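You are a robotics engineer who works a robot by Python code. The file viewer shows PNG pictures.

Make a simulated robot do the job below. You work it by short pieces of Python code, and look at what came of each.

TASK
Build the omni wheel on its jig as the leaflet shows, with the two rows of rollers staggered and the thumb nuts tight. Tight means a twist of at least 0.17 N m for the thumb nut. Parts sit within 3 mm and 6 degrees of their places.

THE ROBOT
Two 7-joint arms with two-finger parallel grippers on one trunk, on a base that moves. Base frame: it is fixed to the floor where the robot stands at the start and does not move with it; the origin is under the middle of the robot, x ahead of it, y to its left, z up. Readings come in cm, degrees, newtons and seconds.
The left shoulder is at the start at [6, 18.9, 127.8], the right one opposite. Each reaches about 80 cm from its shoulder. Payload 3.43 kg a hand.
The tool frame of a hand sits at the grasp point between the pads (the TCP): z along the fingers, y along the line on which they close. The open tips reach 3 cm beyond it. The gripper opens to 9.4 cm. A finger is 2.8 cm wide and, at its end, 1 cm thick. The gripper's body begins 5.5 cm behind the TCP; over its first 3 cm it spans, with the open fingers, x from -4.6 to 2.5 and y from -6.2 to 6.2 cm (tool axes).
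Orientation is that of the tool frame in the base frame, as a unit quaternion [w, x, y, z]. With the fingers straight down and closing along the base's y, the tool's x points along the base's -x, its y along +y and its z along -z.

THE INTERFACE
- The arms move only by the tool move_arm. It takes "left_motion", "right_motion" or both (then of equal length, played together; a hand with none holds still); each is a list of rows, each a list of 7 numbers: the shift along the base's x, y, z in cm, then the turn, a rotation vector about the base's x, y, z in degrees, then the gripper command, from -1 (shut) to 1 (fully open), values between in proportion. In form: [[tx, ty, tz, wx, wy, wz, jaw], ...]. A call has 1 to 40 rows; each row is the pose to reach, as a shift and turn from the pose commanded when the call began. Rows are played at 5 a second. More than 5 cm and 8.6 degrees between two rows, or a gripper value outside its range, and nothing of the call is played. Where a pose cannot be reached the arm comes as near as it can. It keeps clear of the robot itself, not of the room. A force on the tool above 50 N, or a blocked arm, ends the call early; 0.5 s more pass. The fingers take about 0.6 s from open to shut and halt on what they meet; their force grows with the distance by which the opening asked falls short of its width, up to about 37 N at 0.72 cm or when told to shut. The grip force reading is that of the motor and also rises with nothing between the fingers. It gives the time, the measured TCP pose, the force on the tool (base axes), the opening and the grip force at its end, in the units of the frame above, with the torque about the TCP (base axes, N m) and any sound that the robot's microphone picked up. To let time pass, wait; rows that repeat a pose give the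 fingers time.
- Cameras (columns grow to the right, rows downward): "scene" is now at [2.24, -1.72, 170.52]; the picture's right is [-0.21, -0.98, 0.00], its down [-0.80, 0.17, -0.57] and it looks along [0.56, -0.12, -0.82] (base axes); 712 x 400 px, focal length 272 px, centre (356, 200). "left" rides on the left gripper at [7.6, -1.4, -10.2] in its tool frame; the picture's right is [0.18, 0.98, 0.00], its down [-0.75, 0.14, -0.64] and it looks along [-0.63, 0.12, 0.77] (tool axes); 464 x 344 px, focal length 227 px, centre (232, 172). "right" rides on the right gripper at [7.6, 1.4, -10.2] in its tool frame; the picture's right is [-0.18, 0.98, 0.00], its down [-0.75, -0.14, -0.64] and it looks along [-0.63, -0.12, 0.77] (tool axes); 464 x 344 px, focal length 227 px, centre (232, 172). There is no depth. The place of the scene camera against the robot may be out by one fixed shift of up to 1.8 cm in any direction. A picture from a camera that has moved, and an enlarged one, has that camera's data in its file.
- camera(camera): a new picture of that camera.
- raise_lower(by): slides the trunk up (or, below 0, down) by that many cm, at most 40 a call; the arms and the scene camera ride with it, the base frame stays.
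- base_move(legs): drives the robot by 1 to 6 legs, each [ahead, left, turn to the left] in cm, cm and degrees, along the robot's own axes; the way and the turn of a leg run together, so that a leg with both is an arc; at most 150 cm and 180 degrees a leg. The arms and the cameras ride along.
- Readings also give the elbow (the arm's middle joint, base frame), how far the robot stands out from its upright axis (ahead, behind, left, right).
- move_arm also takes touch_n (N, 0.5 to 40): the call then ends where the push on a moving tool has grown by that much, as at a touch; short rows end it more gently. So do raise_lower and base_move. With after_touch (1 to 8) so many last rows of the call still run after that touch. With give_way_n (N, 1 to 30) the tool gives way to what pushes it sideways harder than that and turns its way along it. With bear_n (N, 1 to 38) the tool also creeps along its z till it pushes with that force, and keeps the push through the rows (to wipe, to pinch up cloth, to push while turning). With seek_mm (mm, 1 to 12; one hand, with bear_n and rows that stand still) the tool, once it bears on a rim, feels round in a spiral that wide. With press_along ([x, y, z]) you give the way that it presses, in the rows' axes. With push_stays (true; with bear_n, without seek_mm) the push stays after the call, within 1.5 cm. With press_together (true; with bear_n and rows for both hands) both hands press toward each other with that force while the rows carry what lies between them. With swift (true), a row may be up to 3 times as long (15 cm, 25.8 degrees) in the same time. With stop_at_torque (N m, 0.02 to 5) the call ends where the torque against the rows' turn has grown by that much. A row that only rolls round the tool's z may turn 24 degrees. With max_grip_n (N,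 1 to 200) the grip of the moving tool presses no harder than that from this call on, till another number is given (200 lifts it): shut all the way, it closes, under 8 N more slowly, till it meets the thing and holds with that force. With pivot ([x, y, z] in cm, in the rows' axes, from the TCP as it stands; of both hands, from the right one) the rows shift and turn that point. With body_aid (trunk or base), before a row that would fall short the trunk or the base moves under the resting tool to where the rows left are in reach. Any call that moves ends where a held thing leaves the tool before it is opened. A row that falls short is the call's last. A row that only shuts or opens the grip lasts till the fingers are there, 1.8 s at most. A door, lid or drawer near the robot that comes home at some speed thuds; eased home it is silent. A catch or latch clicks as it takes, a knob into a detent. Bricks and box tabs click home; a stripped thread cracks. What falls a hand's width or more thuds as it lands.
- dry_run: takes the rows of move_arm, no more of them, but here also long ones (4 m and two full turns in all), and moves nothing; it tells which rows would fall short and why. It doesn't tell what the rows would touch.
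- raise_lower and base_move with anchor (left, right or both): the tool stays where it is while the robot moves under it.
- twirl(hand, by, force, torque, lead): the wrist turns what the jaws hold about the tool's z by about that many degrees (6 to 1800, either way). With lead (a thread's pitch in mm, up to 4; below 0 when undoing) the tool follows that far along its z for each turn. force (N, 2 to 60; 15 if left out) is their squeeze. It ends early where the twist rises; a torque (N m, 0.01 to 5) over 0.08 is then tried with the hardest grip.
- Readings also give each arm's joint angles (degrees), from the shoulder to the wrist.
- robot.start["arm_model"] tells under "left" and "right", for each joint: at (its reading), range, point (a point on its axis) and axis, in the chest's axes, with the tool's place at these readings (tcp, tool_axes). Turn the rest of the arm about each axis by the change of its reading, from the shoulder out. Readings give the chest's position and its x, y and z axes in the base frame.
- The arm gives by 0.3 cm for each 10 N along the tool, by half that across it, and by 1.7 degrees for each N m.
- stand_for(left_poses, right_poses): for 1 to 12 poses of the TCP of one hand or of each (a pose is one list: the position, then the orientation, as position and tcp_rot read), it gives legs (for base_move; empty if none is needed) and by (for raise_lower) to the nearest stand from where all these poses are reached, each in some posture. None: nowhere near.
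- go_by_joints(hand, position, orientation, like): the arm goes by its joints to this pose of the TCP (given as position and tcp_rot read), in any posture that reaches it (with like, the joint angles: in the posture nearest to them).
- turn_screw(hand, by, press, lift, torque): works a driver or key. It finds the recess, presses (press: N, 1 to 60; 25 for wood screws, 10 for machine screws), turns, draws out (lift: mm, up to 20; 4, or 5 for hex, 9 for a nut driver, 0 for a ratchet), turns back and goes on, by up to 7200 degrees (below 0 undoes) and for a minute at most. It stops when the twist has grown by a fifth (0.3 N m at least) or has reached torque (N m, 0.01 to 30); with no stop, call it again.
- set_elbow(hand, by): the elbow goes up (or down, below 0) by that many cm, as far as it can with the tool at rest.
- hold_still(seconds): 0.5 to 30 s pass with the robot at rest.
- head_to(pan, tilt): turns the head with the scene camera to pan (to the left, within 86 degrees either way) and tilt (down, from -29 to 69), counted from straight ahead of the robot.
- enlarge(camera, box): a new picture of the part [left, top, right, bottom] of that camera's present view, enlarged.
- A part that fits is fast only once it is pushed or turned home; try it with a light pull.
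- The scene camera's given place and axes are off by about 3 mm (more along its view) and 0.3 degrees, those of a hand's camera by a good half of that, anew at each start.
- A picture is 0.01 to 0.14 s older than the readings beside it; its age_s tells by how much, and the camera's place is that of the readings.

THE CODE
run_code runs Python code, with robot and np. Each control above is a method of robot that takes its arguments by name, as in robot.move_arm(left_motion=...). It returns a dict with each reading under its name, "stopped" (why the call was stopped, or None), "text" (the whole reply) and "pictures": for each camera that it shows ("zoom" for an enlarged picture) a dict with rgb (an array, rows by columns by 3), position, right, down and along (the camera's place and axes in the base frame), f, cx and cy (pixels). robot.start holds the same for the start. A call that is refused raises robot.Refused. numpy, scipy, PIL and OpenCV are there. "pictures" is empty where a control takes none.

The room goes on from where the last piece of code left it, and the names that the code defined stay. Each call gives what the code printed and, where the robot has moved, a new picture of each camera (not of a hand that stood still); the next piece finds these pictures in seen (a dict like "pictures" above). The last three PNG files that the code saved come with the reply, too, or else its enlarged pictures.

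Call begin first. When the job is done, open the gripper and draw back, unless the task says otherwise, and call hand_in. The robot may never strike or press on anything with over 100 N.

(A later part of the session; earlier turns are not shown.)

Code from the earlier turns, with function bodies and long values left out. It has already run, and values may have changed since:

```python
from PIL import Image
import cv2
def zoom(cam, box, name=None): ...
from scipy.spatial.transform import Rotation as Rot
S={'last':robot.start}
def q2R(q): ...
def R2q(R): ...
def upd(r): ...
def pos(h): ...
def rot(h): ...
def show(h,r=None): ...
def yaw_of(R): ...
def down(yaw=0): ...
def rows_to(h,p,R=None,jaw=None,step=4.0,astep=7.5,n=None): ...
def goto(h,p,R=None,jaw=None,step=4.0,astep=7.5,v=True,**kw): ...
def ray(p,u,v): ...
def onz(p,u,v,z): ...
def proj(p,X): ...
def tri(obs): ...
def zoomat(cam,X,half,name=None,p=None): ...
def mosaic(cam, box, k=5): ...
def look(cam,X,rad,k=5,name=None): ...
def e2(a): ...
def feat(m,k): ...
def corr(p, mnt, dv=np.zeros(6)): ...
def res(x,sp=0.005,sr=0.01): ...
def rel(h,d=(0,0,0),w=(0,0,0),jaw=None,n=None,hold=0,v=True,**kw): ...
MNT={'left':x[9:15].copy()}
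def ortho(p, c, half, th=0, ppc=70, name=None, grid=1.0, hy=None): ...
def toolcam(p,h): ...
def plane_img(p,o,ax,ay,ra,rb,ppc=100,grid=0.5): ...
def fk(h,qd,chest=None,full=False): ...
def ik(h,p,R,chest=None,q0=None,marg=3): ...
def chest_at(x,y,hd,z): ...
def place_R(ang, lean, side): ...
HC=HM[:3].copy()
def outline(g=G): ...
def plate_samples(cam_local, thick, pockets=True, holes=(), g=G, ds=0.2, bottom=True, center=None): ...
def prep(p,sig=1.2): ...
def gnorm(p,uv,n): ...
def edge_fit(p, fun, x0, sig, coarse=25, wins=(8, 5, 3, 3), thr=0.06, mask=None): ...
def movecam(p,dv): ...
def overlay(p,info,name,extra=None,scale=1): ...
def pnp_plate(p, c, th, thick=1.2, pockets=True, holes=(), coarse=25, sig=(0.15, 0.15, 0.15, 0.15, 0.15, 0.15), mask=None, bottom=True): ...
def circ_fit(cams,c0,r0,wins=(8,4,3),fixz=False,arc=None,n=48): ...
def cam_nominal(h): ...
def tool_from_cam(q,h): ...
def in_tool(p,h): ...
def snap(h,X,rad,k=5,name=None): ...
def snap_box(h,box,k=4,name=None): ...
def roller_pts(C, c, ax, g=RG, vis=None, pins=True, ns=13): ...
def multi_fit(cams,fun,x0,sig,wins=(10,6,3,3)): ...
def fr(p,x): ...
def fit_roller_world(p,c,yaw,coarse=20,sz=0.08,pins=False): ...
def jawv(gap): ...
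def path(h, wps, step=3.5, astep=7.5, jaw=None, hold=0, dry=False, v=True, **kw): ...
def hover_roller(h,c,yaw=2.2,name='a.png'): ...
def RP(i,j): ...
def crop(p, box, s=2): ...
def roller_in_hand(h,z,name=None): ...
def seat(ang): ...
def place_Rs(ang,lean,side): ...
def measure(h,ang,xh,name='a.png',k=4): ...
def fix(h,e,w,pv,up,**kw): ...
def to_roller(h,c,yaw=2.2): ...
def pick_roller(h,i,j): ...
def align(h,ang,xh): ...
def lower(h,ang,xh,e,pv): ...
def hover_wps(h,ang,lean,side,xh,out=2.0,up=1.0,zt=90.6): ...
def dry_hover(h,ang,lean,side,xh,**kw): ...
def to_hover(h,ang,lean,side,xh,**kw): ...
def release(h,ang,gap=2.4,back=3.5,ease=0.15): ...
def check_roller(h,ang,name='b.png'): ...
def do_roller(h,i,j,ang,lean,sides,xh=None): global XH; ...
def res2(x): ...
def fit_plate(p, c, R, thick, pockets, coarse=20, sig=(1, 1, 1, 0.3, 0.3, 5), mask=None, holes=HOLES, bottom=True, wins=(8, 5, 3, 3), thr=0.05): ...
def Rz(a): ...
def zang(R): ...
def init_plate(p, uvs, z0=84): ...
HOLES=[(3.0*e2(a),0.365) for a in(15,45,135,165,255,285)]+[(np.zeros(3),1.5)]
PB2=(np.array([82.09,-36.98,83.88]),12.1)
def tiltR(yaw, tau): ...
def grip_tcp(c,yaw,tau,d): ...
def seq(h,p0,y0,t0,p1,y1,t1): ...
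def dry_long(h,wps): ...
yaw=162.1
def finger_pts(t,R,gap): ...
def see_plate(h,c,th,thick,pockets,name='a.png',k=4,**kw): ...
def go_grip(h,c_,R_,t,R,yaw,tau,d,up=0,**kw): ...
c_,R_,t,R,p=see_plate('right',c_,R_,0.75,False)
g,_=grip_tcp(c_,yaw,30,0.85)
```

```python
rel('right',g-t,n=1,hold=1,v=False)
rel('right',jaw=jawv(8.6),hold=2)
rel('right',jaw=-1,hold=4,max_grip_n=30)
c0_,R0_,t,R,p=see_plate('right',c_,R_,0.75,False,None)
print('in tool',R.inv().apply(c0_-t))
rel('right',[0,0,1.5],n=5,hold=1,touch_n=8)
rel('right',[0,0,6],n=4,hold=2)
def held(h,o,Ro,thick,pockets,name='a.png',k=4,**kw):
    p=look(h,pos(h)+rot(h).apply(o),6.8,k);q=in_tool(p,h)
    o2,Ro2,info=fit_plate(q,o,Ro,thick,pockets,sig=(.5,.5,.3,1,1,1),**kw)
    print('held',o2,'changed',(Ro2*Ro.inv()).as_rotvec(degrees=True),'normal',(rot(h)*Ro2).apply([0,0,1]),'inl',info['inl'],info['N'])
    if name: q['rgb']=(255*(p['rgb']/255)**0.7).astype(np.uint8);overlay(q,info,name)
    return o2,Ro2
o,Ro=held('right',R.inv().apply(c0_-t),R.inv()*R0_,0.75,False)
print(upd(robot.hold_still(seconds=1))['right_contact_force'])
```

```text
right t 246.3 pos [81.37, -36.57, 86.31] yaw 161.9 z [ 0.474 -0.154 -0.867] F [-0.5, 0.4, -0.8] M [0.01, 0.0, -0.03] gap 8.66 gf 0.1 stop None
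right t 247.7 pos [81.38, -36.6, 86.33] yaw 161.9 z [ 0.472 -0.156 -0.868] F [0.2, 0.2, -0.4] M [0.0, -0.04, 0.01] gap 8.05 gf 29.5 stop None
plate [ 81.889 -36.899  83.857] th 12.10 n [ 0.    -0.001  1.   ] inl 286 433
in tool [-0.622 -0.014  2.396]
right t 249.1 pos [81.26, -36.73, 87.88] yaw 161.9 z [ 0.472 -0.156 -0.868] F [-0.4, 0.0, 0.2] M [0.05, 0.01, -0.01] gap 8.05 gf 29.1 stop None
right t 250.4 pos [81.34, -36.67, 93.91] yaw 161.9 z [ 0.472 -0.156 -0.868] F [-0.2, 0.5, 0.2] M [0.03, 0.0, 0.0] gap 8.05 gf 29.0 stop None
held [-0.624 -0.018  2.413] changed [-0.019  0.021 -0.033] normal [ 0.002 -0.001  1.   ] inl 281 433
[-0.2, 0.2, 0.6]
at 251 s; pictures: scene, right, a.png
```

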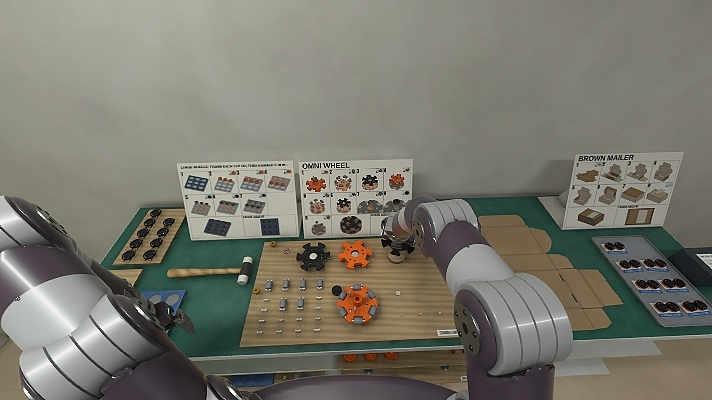

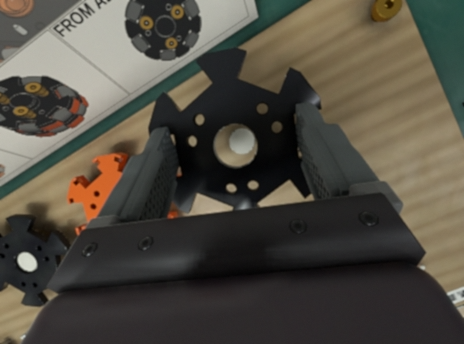

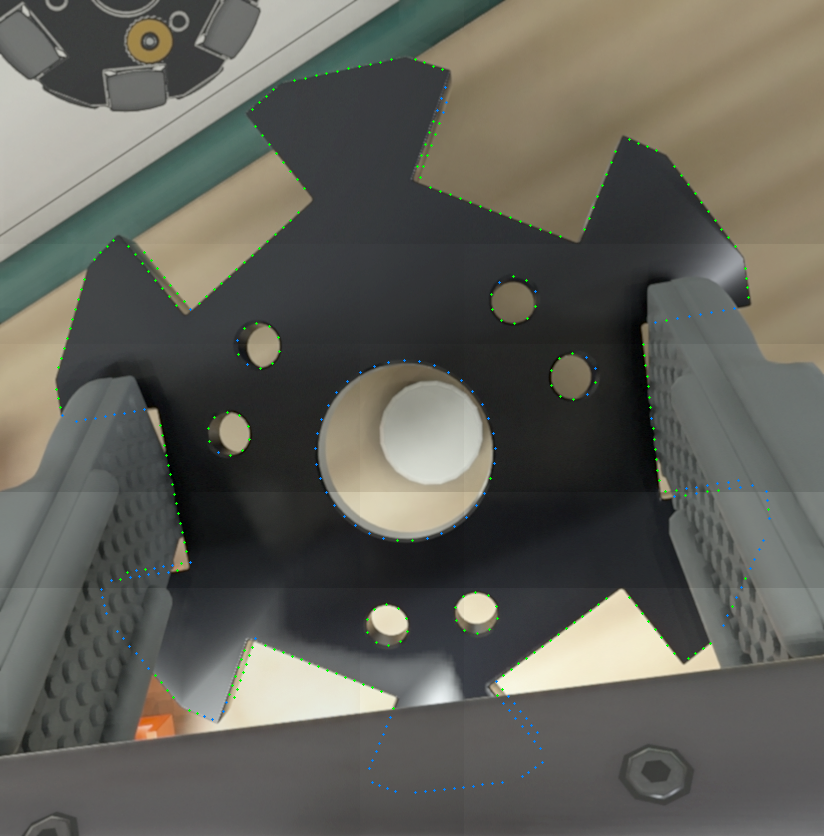

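```python
def held_mask(p,h,o,Ro,thick,gap):
    q=in_tool(p,h);m=np.zeros(p['rgb'].shape[:2],np.uint8)
    fill=lambda im,X,v:cv2.fillPoly(im,[np.round(proj(q,X)).astype(np.int32)],v)
    if o is not None:
      for dz in(0,-thick/2,-thick):
        a=np.zeros_like(m);fill(a,Ro.apply(outline()+[0,0,dz])+o,1)
        for c,r_ in HOLES: fill(a,Ro.apply(np.array([c+(r_-0.02)*e2(t) for t in range(0,360,15)])+[0,0,dz])+o,0)
        m|=a
    for s_ in(1,-1):
        X=np.array([[x_,s_*(gap/2+y_),z_] for x_ in(-1.5,1.5) for y_,z_ in((0,3),(1.15,3),(1.6,0),(1.6,-5),(-.1,-5))])
        cv2.fillConvexPoly(m,cv2.convexHull(np.round(proj(q,X)).astype(np.int32)),1)
    k=p['f']/226.9;e=[(0,186),(464,236),(464,400),(0,400)] if h=='left' else [(0,230),(464,181),(464,400),(0,400)]
    cv2.fillPoly(m,[np.array([[(u-232)*k+p['cx'],(v-172)*k+p['cy']] for u,v in e]).astype(np.int32)],1)
    m=cv2.dilate(m,np.ones((5,5),np.uint8))
    def f(uv):
        u=np.round(uv[:,0]).astype(int);v=np.round(uv[:,1]).astype(int);ins=(u>=0)&(v>=0)&(u<m.shape[1])&(v<m.shape[0])
        return ins&(m[np.clip(v,0,m.shape[0]-1),np.clip(u,0,m.shape[1]-1)]==0)
    return f
BASE=dict(c=HC+[0,-0.05,0],th=2.3)
STUDS=[3.0*e2(a)+[0,0,3.667] for a in(165,285,45)]
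def hub_samples(cl,top=None):
    # top: (height, turn, thickness, pockets) of the uppermost plate
    Pp=[];Tt=[]
    def circ(c,r_,n):
        for a in np.linspace(0,360,n,endpoint=False): Pp.append(c+r_*e2(a));Tt.append(e2(a+90))
    circ(np.array([0,0,3.21]),1.147,40);circ(np.array([0,0,2.872]),0.699,36)
    for s_ in STUDS: circ(s_,0.2,12)
    Pp=np.array(Pp);Tt=np.array(Tt)
    if top is not None:
        z,a,tk,pk=top;A,B=plate_samples(Rz(-a).apply(cl-[0,0,z]),tk,pk,bottom=False)
        Pp=np.vstack([Pp,Rz(a).apply(A)+[0,0,z]]);Tt=np.vstack([Tt,Rz(a).apply(B)])
    return Pp,Tt
def see_hub(h,o,Ro,thick,top,name='a.png',k=5,coarse=20,rad=6.5):
    p=snap(h,BASE['c']+[0,0,2],rad,k);mk=held_mask(p,h,o,Ro,thick,S['last'][h+'_finger_gap'])
    R0=Rz(BASE['th']);Pp,Tt=hub_samples(R0.inv().apply(p['position']-BASE['c']),top)
    X=R0.apply(Pp)+BASE['c'];X2=X+0.02*R0.apply(Tt);keep=mk(proj(p,X));keep[:112]=True;X=X[keep];X2=X2[keep];prep(p)
    def fun(x):
        Rx=Rot.from_rotvec(x[3:],degrees=True);c=BASE['c']+[0,0,3]
        return proj(p,Rx.apply(X-c)+c+x[:3]),proj(p,Rx.apply(X2-c)+c+x[:3])
    x,info=edge_fit(p,fun,np.zeros(6),[.3,.3,.08,.15,.15,.5],coarse,mask=mk)
    Rh=Rot.from_rotvec(x[3:],degrees=True)*R0;ctop=BASE['c']+[0,0,3]+x[:3];ch=ctop-Rh.apply([0,0,3])
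    t,R=tool_from_cam(p,h);print('hub corr',x,'inl',info['inl'],info['n'],info['N'])
    if name: q=dict(p);q['rgb']=(255*(p['rgb']/255)**0.75).astype(np.uint8);overlay(q,info,name)
    return ch,Rh,t,R,p
def plate_err(ch,Rh,t,R,o,Ro,turn):
    c=t+R.apply(o);e=Rh.inv().apply(c-ch);Rp=R*Ro
    da=(zang(Rp)-zang(Rh)-turn+60)%120-60
    n=Rp.apply([0,0,1]);w=np.degrees(np.cross(n,[0,0,1]))+[0,0,-da]
    e=Rz(zang(Rh)).apply(e);print('plate off',e,'turn needed',w)
    return e,w,R.apply(o)
def carry(h,o,Ro,c,th,via=()):
    R=Rz(th)*Ro.inv();wps=[(np.array(v)-R.apply(o),R) for v in via]+[(np.array(c)-R.apply(o),R)]
    return path(h,wps,step=2.5,hold=2)
carry('right',o,Ro,BASE['c']+[0,0,5.0],BASE['th'],[BASE['c']+[0,0,6.3]])
ch,Rh,t,R,p=see_hub('right',o,Ro,0.75,(0,0,1.25,True))
e,w,pv=plate_err(ch,Rh,t,R,o,Ro,0)
```

```text
right t 254.3 pos [62.38, -22.23, 92.44] yaw 152.7 z [ 0.45  -0.232 -0.862] F [0.1, -0.5, 0.0] M [-0.03, -0.03, -0.01] gap 8.05 gf 29.1 stop None
hub corr [-0.296 -0.069 -0.01  -0.017  0.082  0.059] inl 74 104 136
plate off [ 0.042 -0.062  4.945] turn needed [ 0.318  0.542 -0.463]
at 254 s; pictures: scene, right, a.png
```

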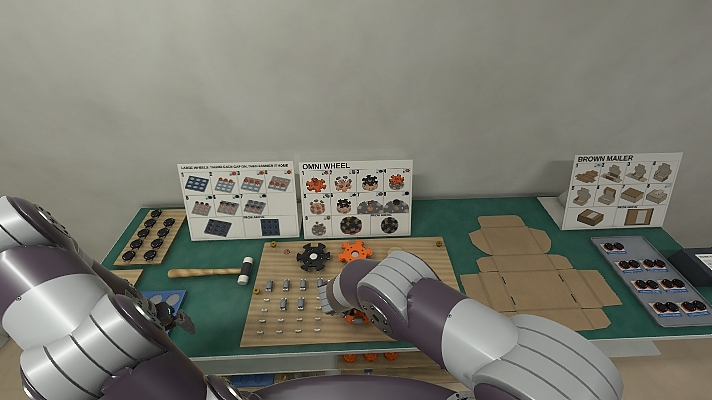

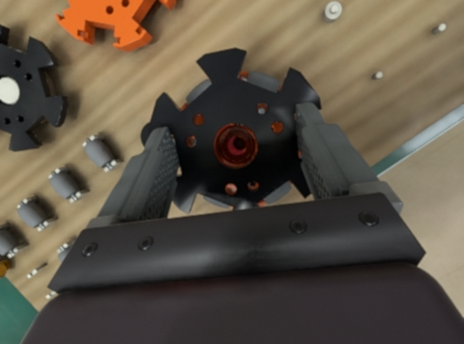

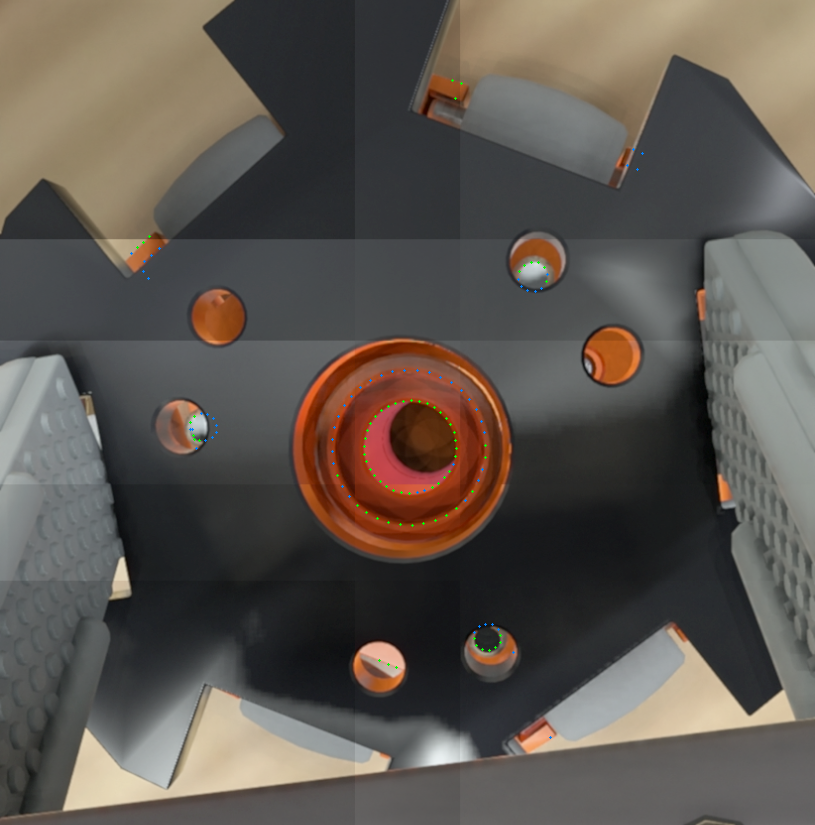

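```python
fix('right',e,w,pv,4.6)
o,Ro=held('right',o,Ro,0.75,False,None,coarse=0)
ch,Rh,t,R,p=see_hub('right',o,Ro,0.75,(0,0,1.25,True),k=6,rad=4.8)
e,w,pv=plate_err(ch,Rh,t,R,o,Ro,0)
```

```text
right t 255.1 pos [62.27, -22.26, 92.16] yaw 152.1 z [ 0.438 -0.232 -0.868] F [0.3, 0.0, -1.7] M [0.01, -0.01, -0.01] gap 8.05 gf 29.7 stop None
held [-0.617 -0.013  2.402] changed [ 0.014 -0.269  0.002] normal [ 0.007 -0.005  1.   ] inl 295 433
hub corr [-0.132  0.014 -0.026 -0.045 -0.025  0.025] inl 82 116 134
plate off [-0.053  0.045  4.629] turn needed [-0.33  -0.361  0.011]
at 255 s; pictures: scene, right, a.png
```

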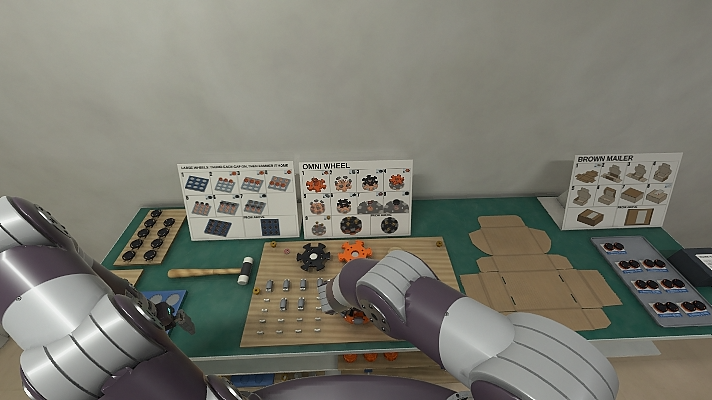

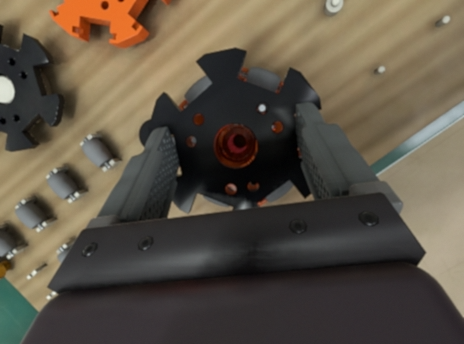

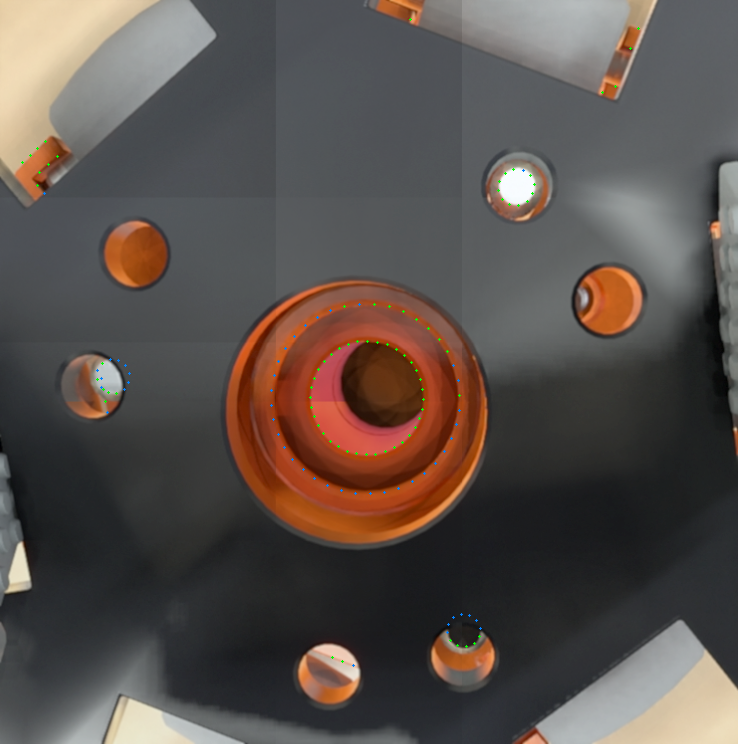

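```python
r=fix('right',e,w*0.5,pv,3.3,n=8,hold=1,touch_n=6)
ch,Rh,t,R,p=see_hub('right',o,Ro,0.75,(0,0,1.25,True),k=5,rad=4.8)
e,w,pv=plate_err(ch,Rh,t,R,o,Ro,0)
print(upd(robot.hold_still(seconds=1))['right_contact_force'])
```

```text
right t 257.1 pos [62.29, -22.14, 90.87] yaw 152.1 z [ 0.438 -0.232 -0.868] F [-0.1, 0.2, 0.8] M [0.01, 0.01, 0.01] gap 8.05 gf 29.2 stop None
hub corr [-0.033 -0.059 -0.057  0.023  0.091  0.067] inl 89 104 122
plate off [0.009 0.005 3.291] turn needed [-0.311 -0.386  0.002]
[0.5, 0.0, -0.1]
at 258 s; pictures: scene, right, a.png
```

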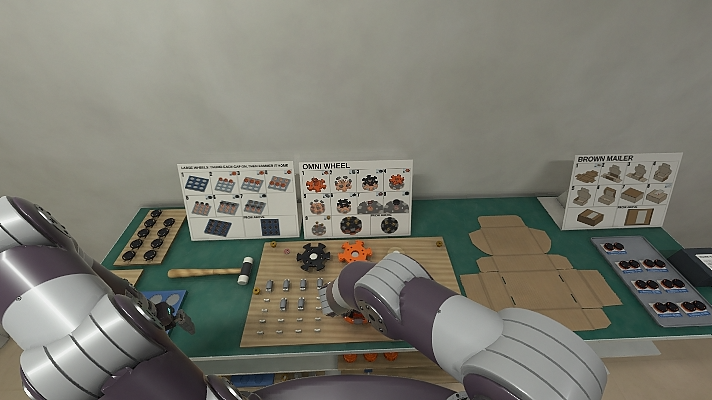

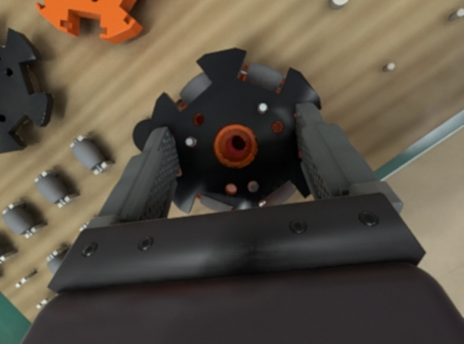

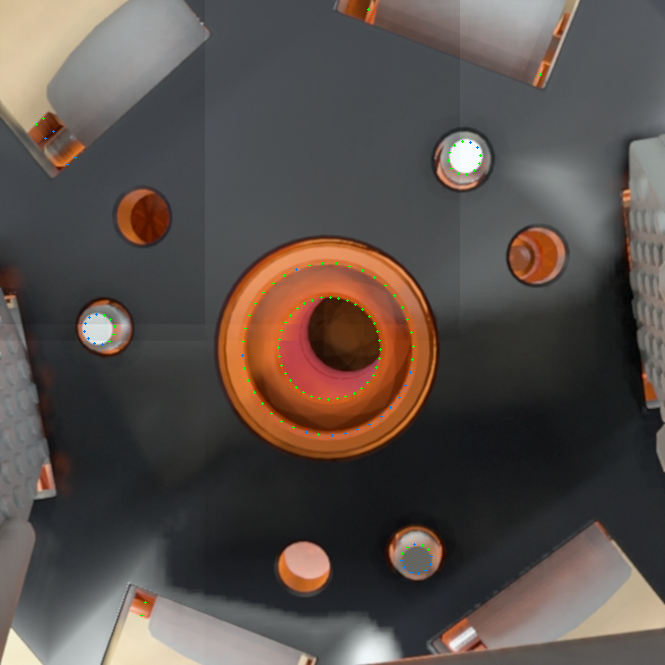

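```python
r=fix('right',e,w*0,pv,1.4,n=12,hold=1,touch_n=3.5)
ch,Rh,t,R,p=see_hub('right',o,Ro,0.75,(0,0,1.25,True),k=4,rad=6.5)
e,w,pv=plate_err(ch,Rh,t,R,o,Ro,0)
print(upd(robot.hold_still(seconds=1))['right_contact_force'])
```

```text
right t 261.0 pos [62.45, -22.22, 88.9] yaw 152.1 z [ 0.438 -0.232 -0.868] F [0.3, 0.9, -0.1] M [0.0, -0.01, 0.02] gap 8.05 gf 28.8 stop None
hub corr [ 0.07  -0.124 -0.067  0.001  0.024 -0.036] inl 45 61 120
plate off [0.001 0.019 1.297] turn needed [-0.198 -0.388  0.039]
[0.0, 0.1, -1.0]
at 262 s; pictures: scene, right, a.png
```

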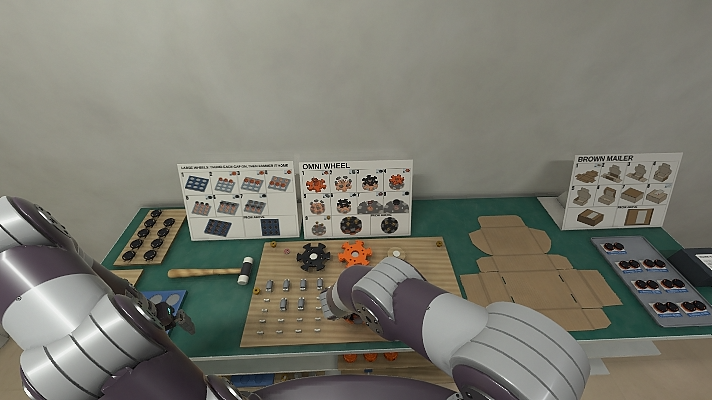

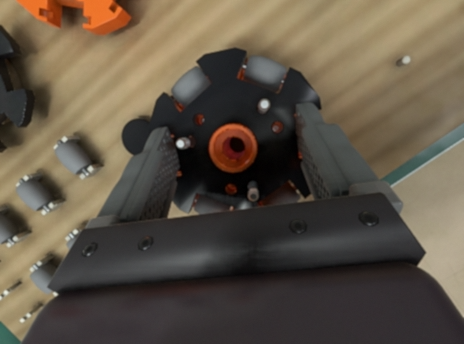

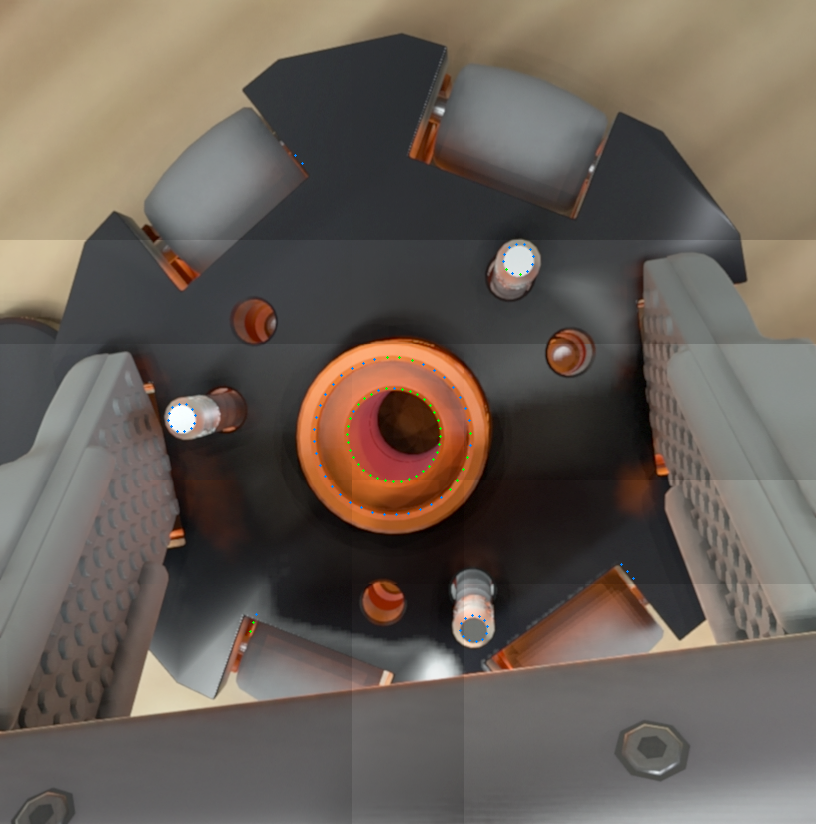

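```python
r=rel('right',[0,0,-0.45],n=6,hold=1,touch_n=3)
if r['stopped']: rel('right',[0,0,0.1],n=1,hold=1)
r=rel('right',jaw=jawv(8.6),hold=4);print([l for l in r['text'].split('\n') if 'sound' in l or 'hear' in l])
rel('right',[0,0,5.5],n=5,hold=1,jaw=jawv(8.6))
rel('right',jaw=1.0,hold=2,v=False)
ch,Rh,t,R,p=see_hub('right',None,None,0.75,(0.75,0,0.75,False),k=5,rad=7,name=None)
c_,R_,info=fit_plate(p,ch+[0,0,0.75],Rh,0.75,False,coarse=8);print(c_-ch,zang(R_)-zang(Rh),R_.apply([0,0,1]),info['inl'])
q=dict(p);q['rgb']=(255*(p['rgb']/255)**0.75).astype(np.uint8);overlay(q,info,'a.png')
```

```text
right t 263.4 pos [62.44, -22.2, 88.87] yaw 152.2 z [ 0.439 -0.23  -0.868] F [0.1, 0.0, -0.1] M [0.03, -0.02, -0.01] gap 8.05 gf 29.2 stop stopped in row 5 (right hand): the force on the tool changed by as much as was asked; the commanded pose now lies on the row's line, as far along as the tool got
right t 263.9 pos [62.44, -22.21, 88.88] yaw 152.1 z [ 0.438 -0.232 -0.868] F [0.5, 0.3, -0.4] M [-0.04, -0.01, -0.01] gap 8.05 gf 28.9 stop None
right t 265.4 pos [62.41, -22.2, 88.91] yaw 152.2 z [ 0.437 -0.232 -0.869] F [0.1, 0.0, -0.8] M [0.04, 0.04, -0.02] gap 8.64 gf 0.0 stop None
[]
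right t 266.8 pos [62.4, -22.4, 94.63] yaw 152.2 z [ 0.439 -0.232 -0.868] F [0.1, -0.6, -0.9] M [0.01, -0.02, 0.0] gap 8.64 gf 0.0 stop None
hub corr [-0.17  -0.008 -0.082  0.035  0.125 -0.206] inl 357 390 400
[ 0.005 -0.002  0.751] 0.04092646127994337 [ 0.006 -0.002  1.   ] 343
at 268 s; pictures: scene, right, a.png
```

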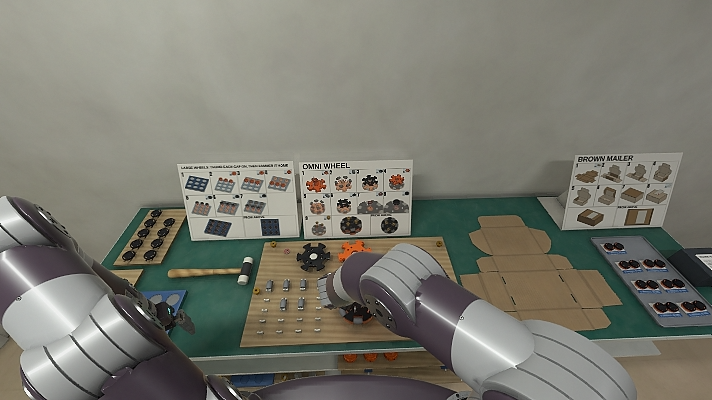

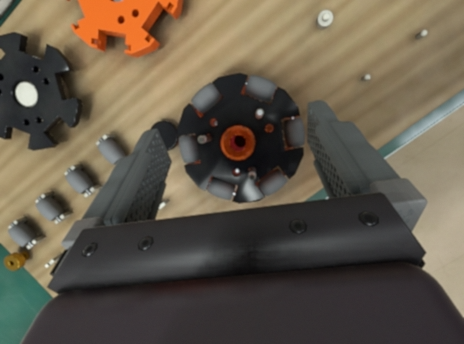

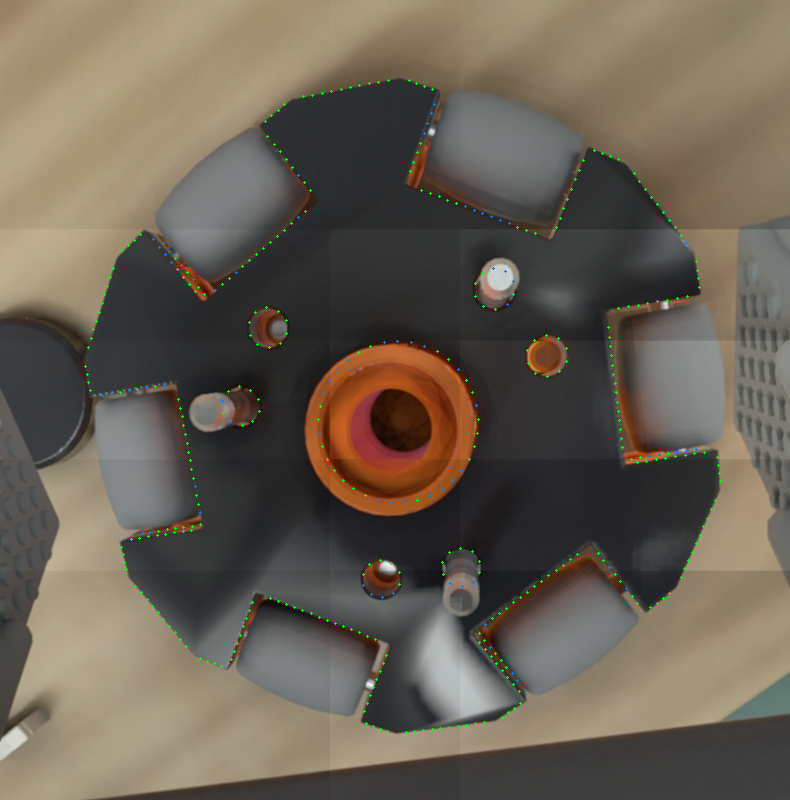

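```python
path('right',[([68,-24,97],tiltR(152,30)),([79.5,-22,92.5],tiltR(152,30))],hold=2)
OR=snap('right',[82,-22,84.3],7.5,4,'a.png')
yw=-60;R=tiltR(yw,-40);tip=HC+9.5*e2(yw+180)+[0,0,1.5];tc=tip-R.apply([0,0,3])
w=seq('left',pos('left'),30,0,[54,-2,99],yw,0)+seq('left',[54,-2,99],yw,0,tc+[0,0,5],yw,-40)+[(tc,R)]
print(dry_long('left',w),tc)
```

```text
right t 269.6 pos [79.54, -21.88, 92.27] yaw 151.7 z [ 0.441 -0.237 -0.866] F [0.6, -0.1, 0.4] M [-0.01, 0.0, 0.03] gap 9.38 gf 0.0 stop None
left hand would fall short: row 8 (row 8: joint 3, 7 at its end (1 is at the shoulder); short by 1.1 cm and 1.0 degrees; another posture of the arm reaches the last pose; with body_aid the robot looks for a place from which the rows are in reach) [ 57.259 -12.569  88.924]
at 270 s; pictures: scene, right, a.png
```

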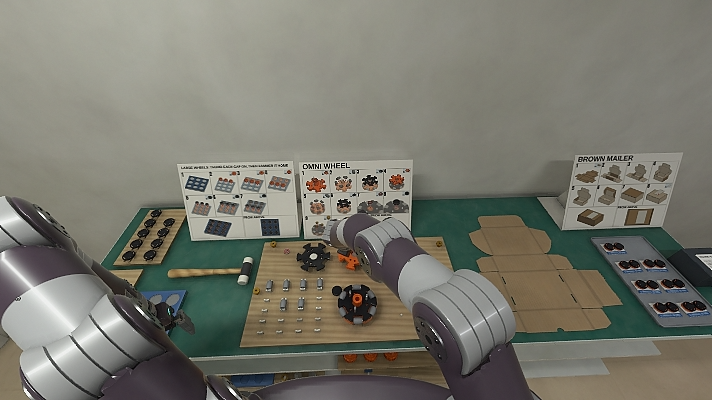

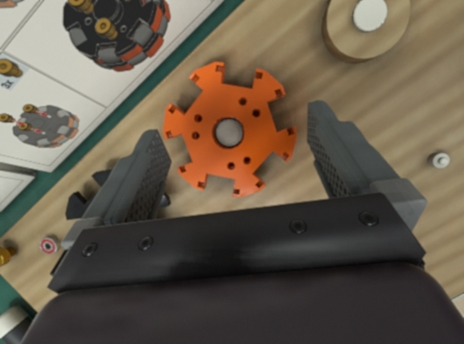

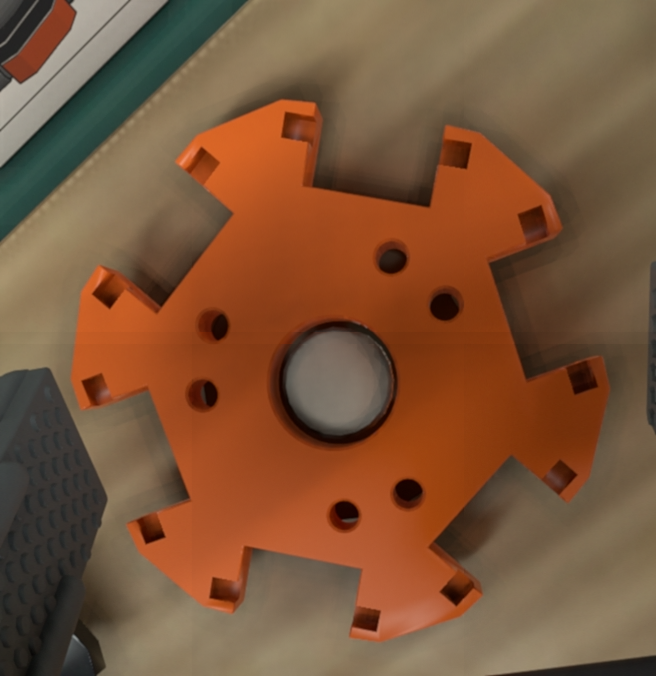

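```python
c,th=init_plate(OR,[(391,257),(446,304),(408,493),(345,516),(202,394),(213,325)]);print(c,th)
c_,R_,info=fit_plate(OR,c,Rz(th),1.25,True);print(c_,zang(R_),info['inl'],info['N'])
PO=(c_,zang(R_))
yw=-88;R=tiltR(yw,-40);tip=HC+9.5*e2(yw+180)+[0,0,1.5];tc=tip-R.apply([0,0,3])
w=seq('left',pos('left'),30,0,[60,5,99],yw,0)+seq('left',[60,5,99],yw,0,tc+[0,0,5],yw,-40)+[(tc,R)]
d=path('left',w,dry=True);print(d)
if 'every' in d:
    path('left',w,hold=2)
    p=snap('left',HC+[0,0,0.5],6.5,6);Image.fromarray((255*(p['rgb']/255)**0.7).astype(np.uint8)).save('b.png')
```

```text
[ 81.285 -21.907  84.52 ] 11.971791032569442
[ 81.287 -21.89   84.459] 12.03493877692612 446 477
every row is in reach
left t 276.4 pos [62.58, -11.07, 89.03] yaw -88.0 z [ 0.024 -0.643 -0.765] F [0.5, 0.1, -1.4] M [0.01, 0.0, 0.02] gap 9.4 gf 0.0 stop None
at 276 s; pictures: scene, left, b.png
```

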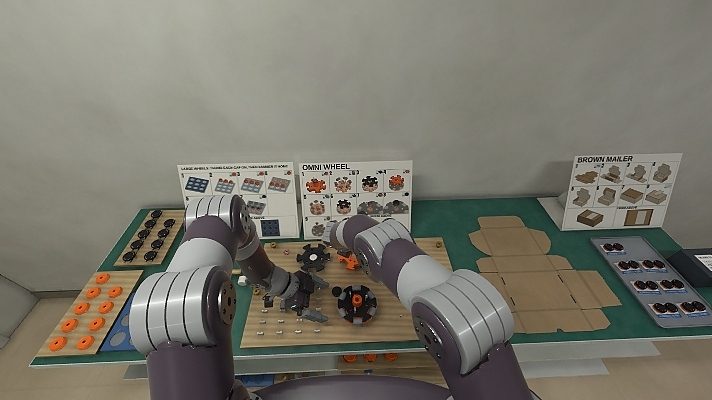

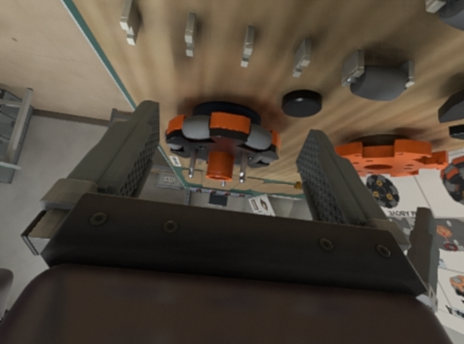

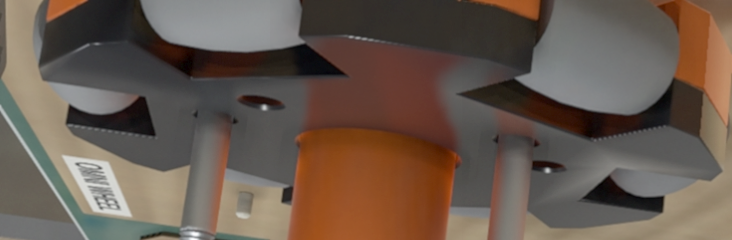

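```python
def side_view(h,name,zc=0.8,k=6,rad=7):
    base=robot.camera(camera=h)['pictures'][h]
    X=np.array([BASE['c']+rad*e2(a)+[0,0,z] for a in range(0,360,30) for z in(-2.2,5)]);uv=proj(base,X)
    p=corr(mosaic(h,[*uv.min(0),*uv.max(0)],k),MNT[h])
    im=Image.fromarray((255*(p['rgb']/255)**0.7).astype(np.uint8))
    a,b=proj(p,[BASE['c'],BASE['c']+[0,0,2]]);ang=np.degrees(np.arctan2(b[0]-a[0],-(b[1]-a[1])))
    im=im.rotate(ang,Image.BICUBIC);im=im.resize((int(im.width*1.4),int(im.height*1.4)),Image.LANCZOS);im.save(name);return p
p=side_view('left','a.png')
```

```text
at 276 s; pictures: a.png
```

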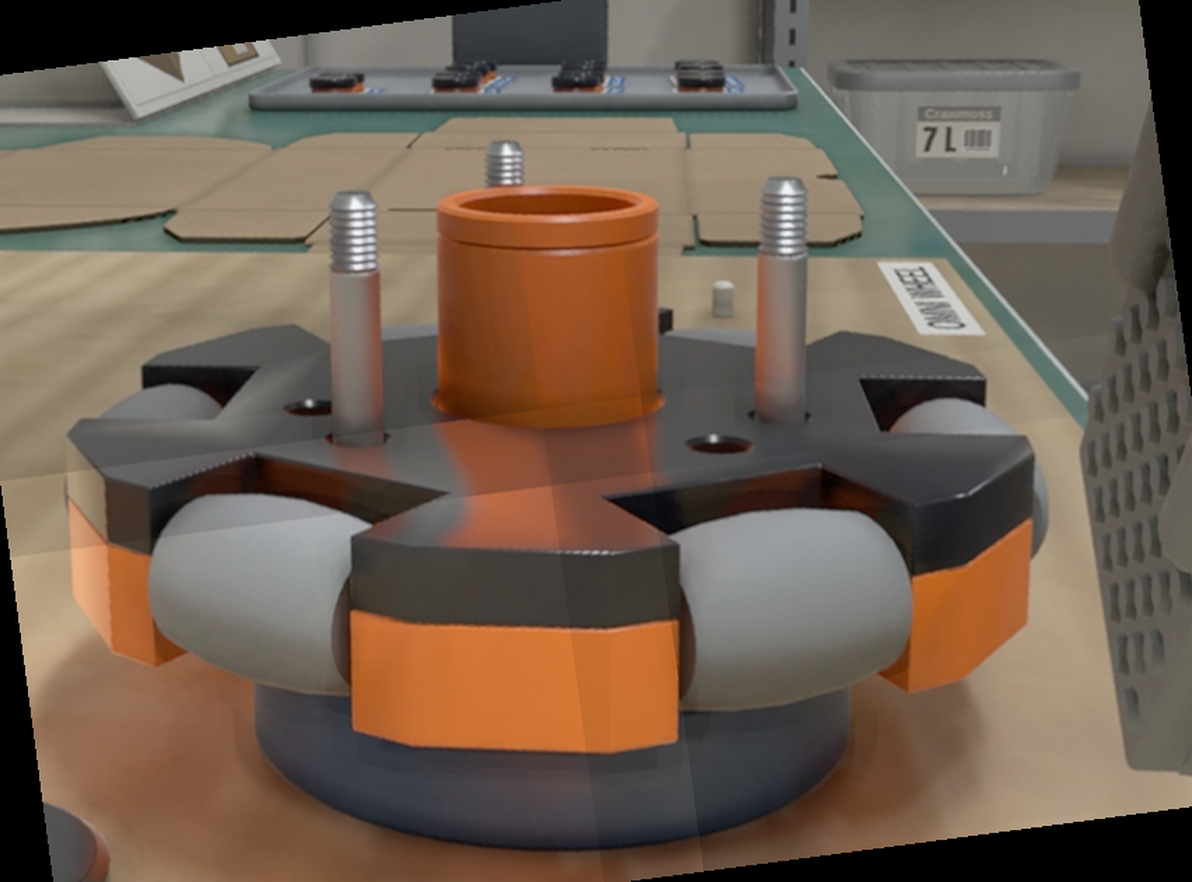

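```python
path('left',[(pos('left')+[0,6,5],None),([60,8,97],None)])
yaw=162.0;g,R=grip_tcp(PO[0],yaw,30,0.95);pl,R2=grip_tcp(HC+[0,0,2.0],yaw+20.3,30,0.95)
w=[(g+[0,0,2.2],R),(g,R),(g+[0,0,8],R),(pl+[0,0,5],R2),(pl,R2)];print(dry_long('right',w))
path('right',w[:1],hold=2)
c_,R_,t,R,p=see_plate('right',*PO,1.25,True,None)
go_grip('right',c_,R_,t,R,yaw,30,0.95,up=0.9,touch_n=4)
c_,R_,t,R,p=see_plate('right',c_,R_,1.25,True,None)
go_grip('right',c_,R_,t,R,yaw,30,0.95,touch_n=4)
c_,R_,t,R,p=see_plate('right',c_,R_,1.25,True)
g,_=grip_tcp(c_,yaw,30,0.95);print(g-t)
```

```text
left t 278.3 pos [60.05, 7.88, 97.01] yaw -87.9 z [ 0.027 -0.645 -0.763] F [0.1, 0.6, 0.5] M [-0.01, 0.0, -0.01] gap 9.4 gf 0.1 stop None
every row is in reach
right t 279.3 pos [80.64, -21.53, 88.91] yaw 162.1 z [ 0.477 -0.16  -0.864] F [-1.1, 0.6, 0.1] M [0.02, -0.02, -0.01] gap 9.38 gf 0.1 stop None
plate [ 81.285 -21.966  84.437] th 12.22 n [0.008 0.002 1.   ] inl 396 493
move [ 0.093 -0.067 -2.124] turn [ 0.395  0.12  -0.038]
right t 280.7 pos [80.75, -21.85, 87.82] yaw 162.0 z [ 0.476 -0.154 -0.866] F [-1.4, 0.9, 0.1] M [0.0, -0.02, 0.0] gap 9.38 gf 0.1 stop None
plate [ 81.363 -21.817  84.46 ] th 12.06 n [0.006 0.003 1.   ] inl 388 493
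move [ 0.042  0.145 -1.007] turn [-0.034  0.036  0.034]
right t 282.1 pos [80.69, -21.59, 86.85] yaw 162.0 z [ 0.476 -0.154 -0.866] F [0.2, 0.4, 0.0] M [0.0, 0.0, -0.02] gap 9.38 gf 0.0 stop None
plate [ 81.2   -21.954  84.41 ] th 12.18 n [0.005 0.003 1.   ] inl 352 493
[ 0.053 -0.02   0.055]
at 282 s; pictures: scene, right, left, a.png
```

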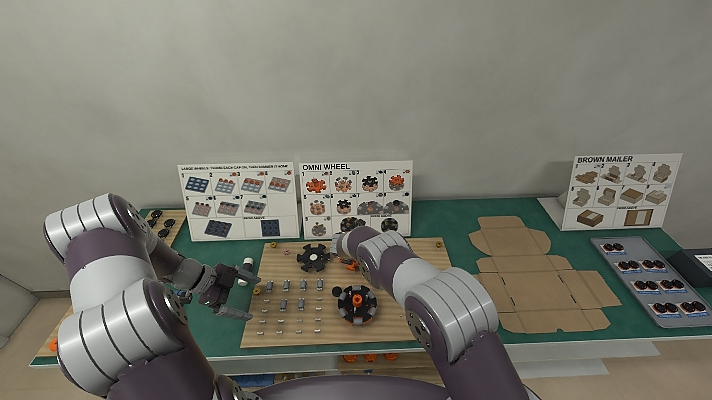

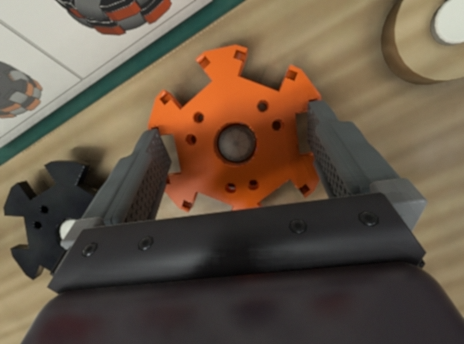

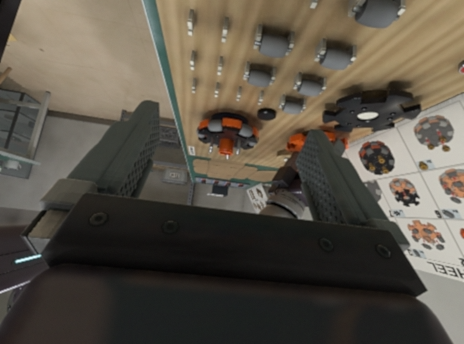

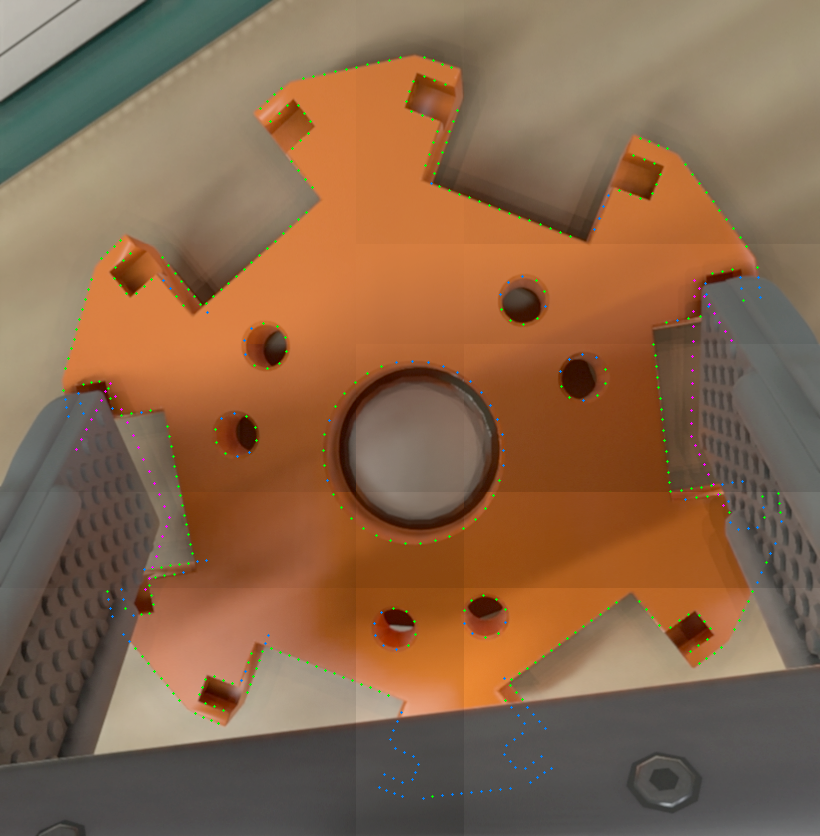

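```python
rel('right',jaw=jawv(8.6),hold=2,v=False)
rel('right',jaw=-1,hold=4,max_grip_n=30)
c0_,R0_,t,R,p=see_plate('right',c_,R_,1.25,True,None)
rel('right',[0,0,1.8],n=5,hold=1,touch_n=8)
rel('right',[0,0,5.8],n=4,hold=2)
o,Ro=held('right',R.inv().apply(c0_-t),R.inv()*R0_,1.25,True,None)
BASE['th']=2.2
carry('right',o,Ro,BASE['c']+[0,0,5.5],BASE['th']+30,[BASE['c']+[0,0,6.8]])
TOP=(0.75,0,0.75,False)
ch,Rh,t,R,p=see_hub('right',o,Ro,1.25,TOP)
e,w,pv=plate_err(ch,Rh,t,R,o,Ro,30)
```

```text
right t 284.5 pos [80.65, -21.71, 86.87] yaw 162.1 z [ 0.474 -0.147 -0.868] F [0.1, 0.3, 1.0] M [-0.03, 0.03, -0.02] gap 8.07 gf 30.4 stop None
plate [ 81.161 -22.016  84.409] th 12.06 n [ 0.007 -0.002  1.   ] inl 327 493
right t 285.9 pos [80.75, -21.68, 88.47] yaw 162.1 z [ 0.474 -0.147 -0.868] F [-0.3, -0.4, -1.6] M [0.07, 0.0, 0.01] gap 8.07 gf 30.3 stop None
right t 287.4 pos [80.7, -21.81, 94.37] yaw 162.0 z [ 0.473 -0.148 -0.868] F [-0.1, -0.7, 0.0] M [0.0, 0.03, 0.01] gap 8.07 gf 29.6 stop None
held [-0.494 -0.022  2.381] changed [0.174 0.174 0.113] normal [ 0.003 -0.005  1.   ] inl 317 493
right t 289.9 pos [62.2, -22.51, 92.97] yaw -177.9 z [ 0.504  0.019 -0.864] F [-0.2, 0.0, 0.5] M [0.01, 0.01, 0.03] gap 8.07 gf 30.2 stop None
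hub corr [-0.113 -0.034 -0.018  0.042  0.368 -0.134] inl 113 148 185
plate off [-0.041  0.179  5.614] turn needed [ 0.042  0.328 -0.165]
at 290 s; pictures: scene, right, a.png
```

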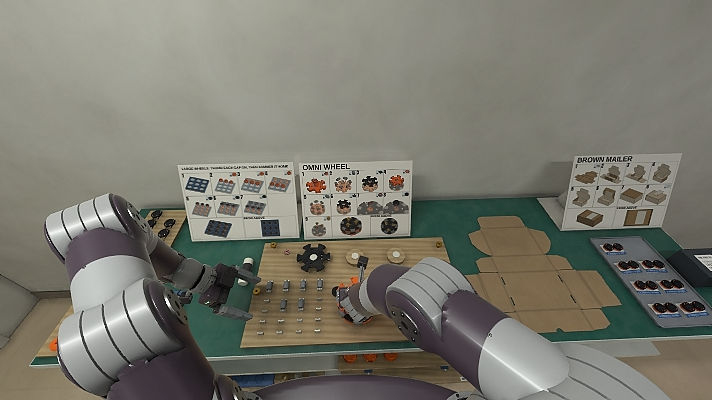

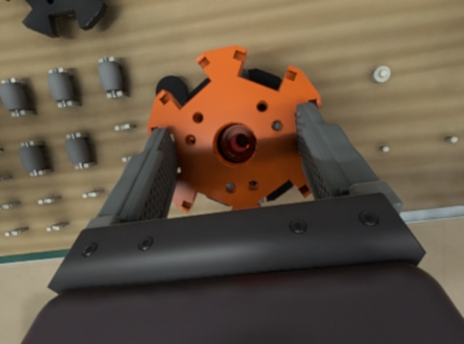

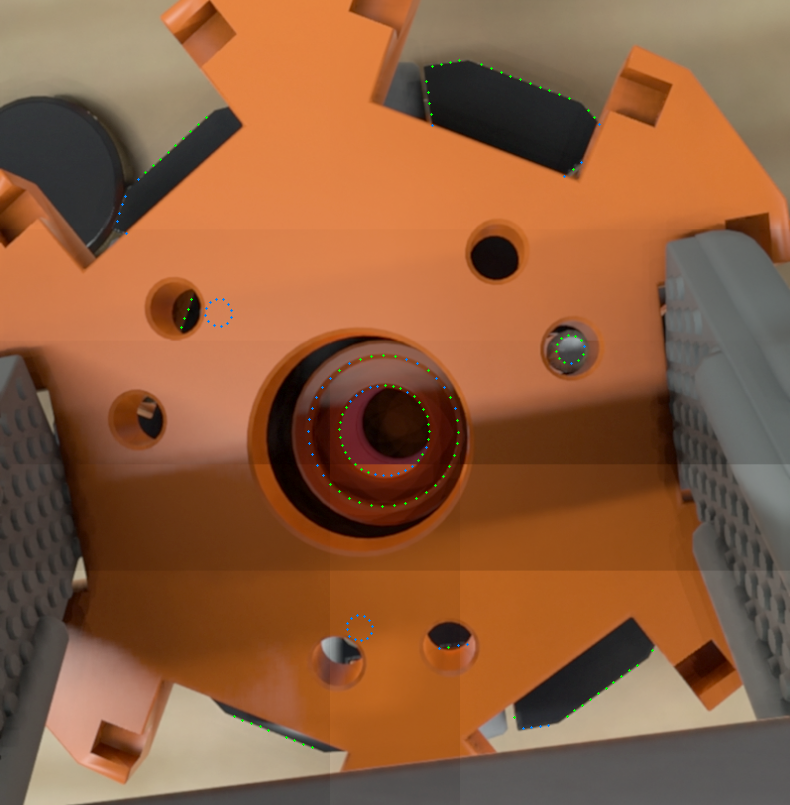

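```python
fix('right',e,w*0,pv,5.1)
ch,Rh,t,R,p=see_hub('right',o,Ro,1.25,TOP,name='a.png')
e,w,pv=plate_err(ch,Rh,t,R,o,Ro,30)
assert np.linalg.norm(e[:2])<0.15
r=fix('right',e,w*0,pv,3.7,n=9,hold=1,touch_n=6)
ch,Rh,t,R,p=see_hub('right',o,Ro,1.25,TOP,name='b.png')
e,w,pv=plate_err(ch,Rh,t,R,o,Ro,30)
```

```text
right t 290.7 pos [62.33, -22.56, 92.63] yaw -177.9 z [ 0.504  0.019 -0.864] F [0.6, 0.1, -1.8] M [0.03, 0.01, 0.01] gap 8.07 gf 29.7 stop None
hub corr [-0.187  0.086  0.003  0.059  0.171 -0.087] inl 113 147 180
plate off [ 0.105 -0.048  5.097] turn needed [-0.045  0.252 -0.027]
right t 292.9 pos [62.12, -22.54, 91.05] yaw -177.9 z [ 0.504  0.019 -0.864] F [0.9, 0.3, -0.9] M [-0.01, 0.0, 0.05] gap 8.07 gf 30.4 stop None
hub corr [-0.158 -0.032 -0.018 -0.078  0.162 -0.066] inl 124 149 180
plate off [-0.01   0.035  3.667] turn needed [ 0.032  0.213 -0.021]
at 293 s; pictures: scene, right, a.png, b.png
```

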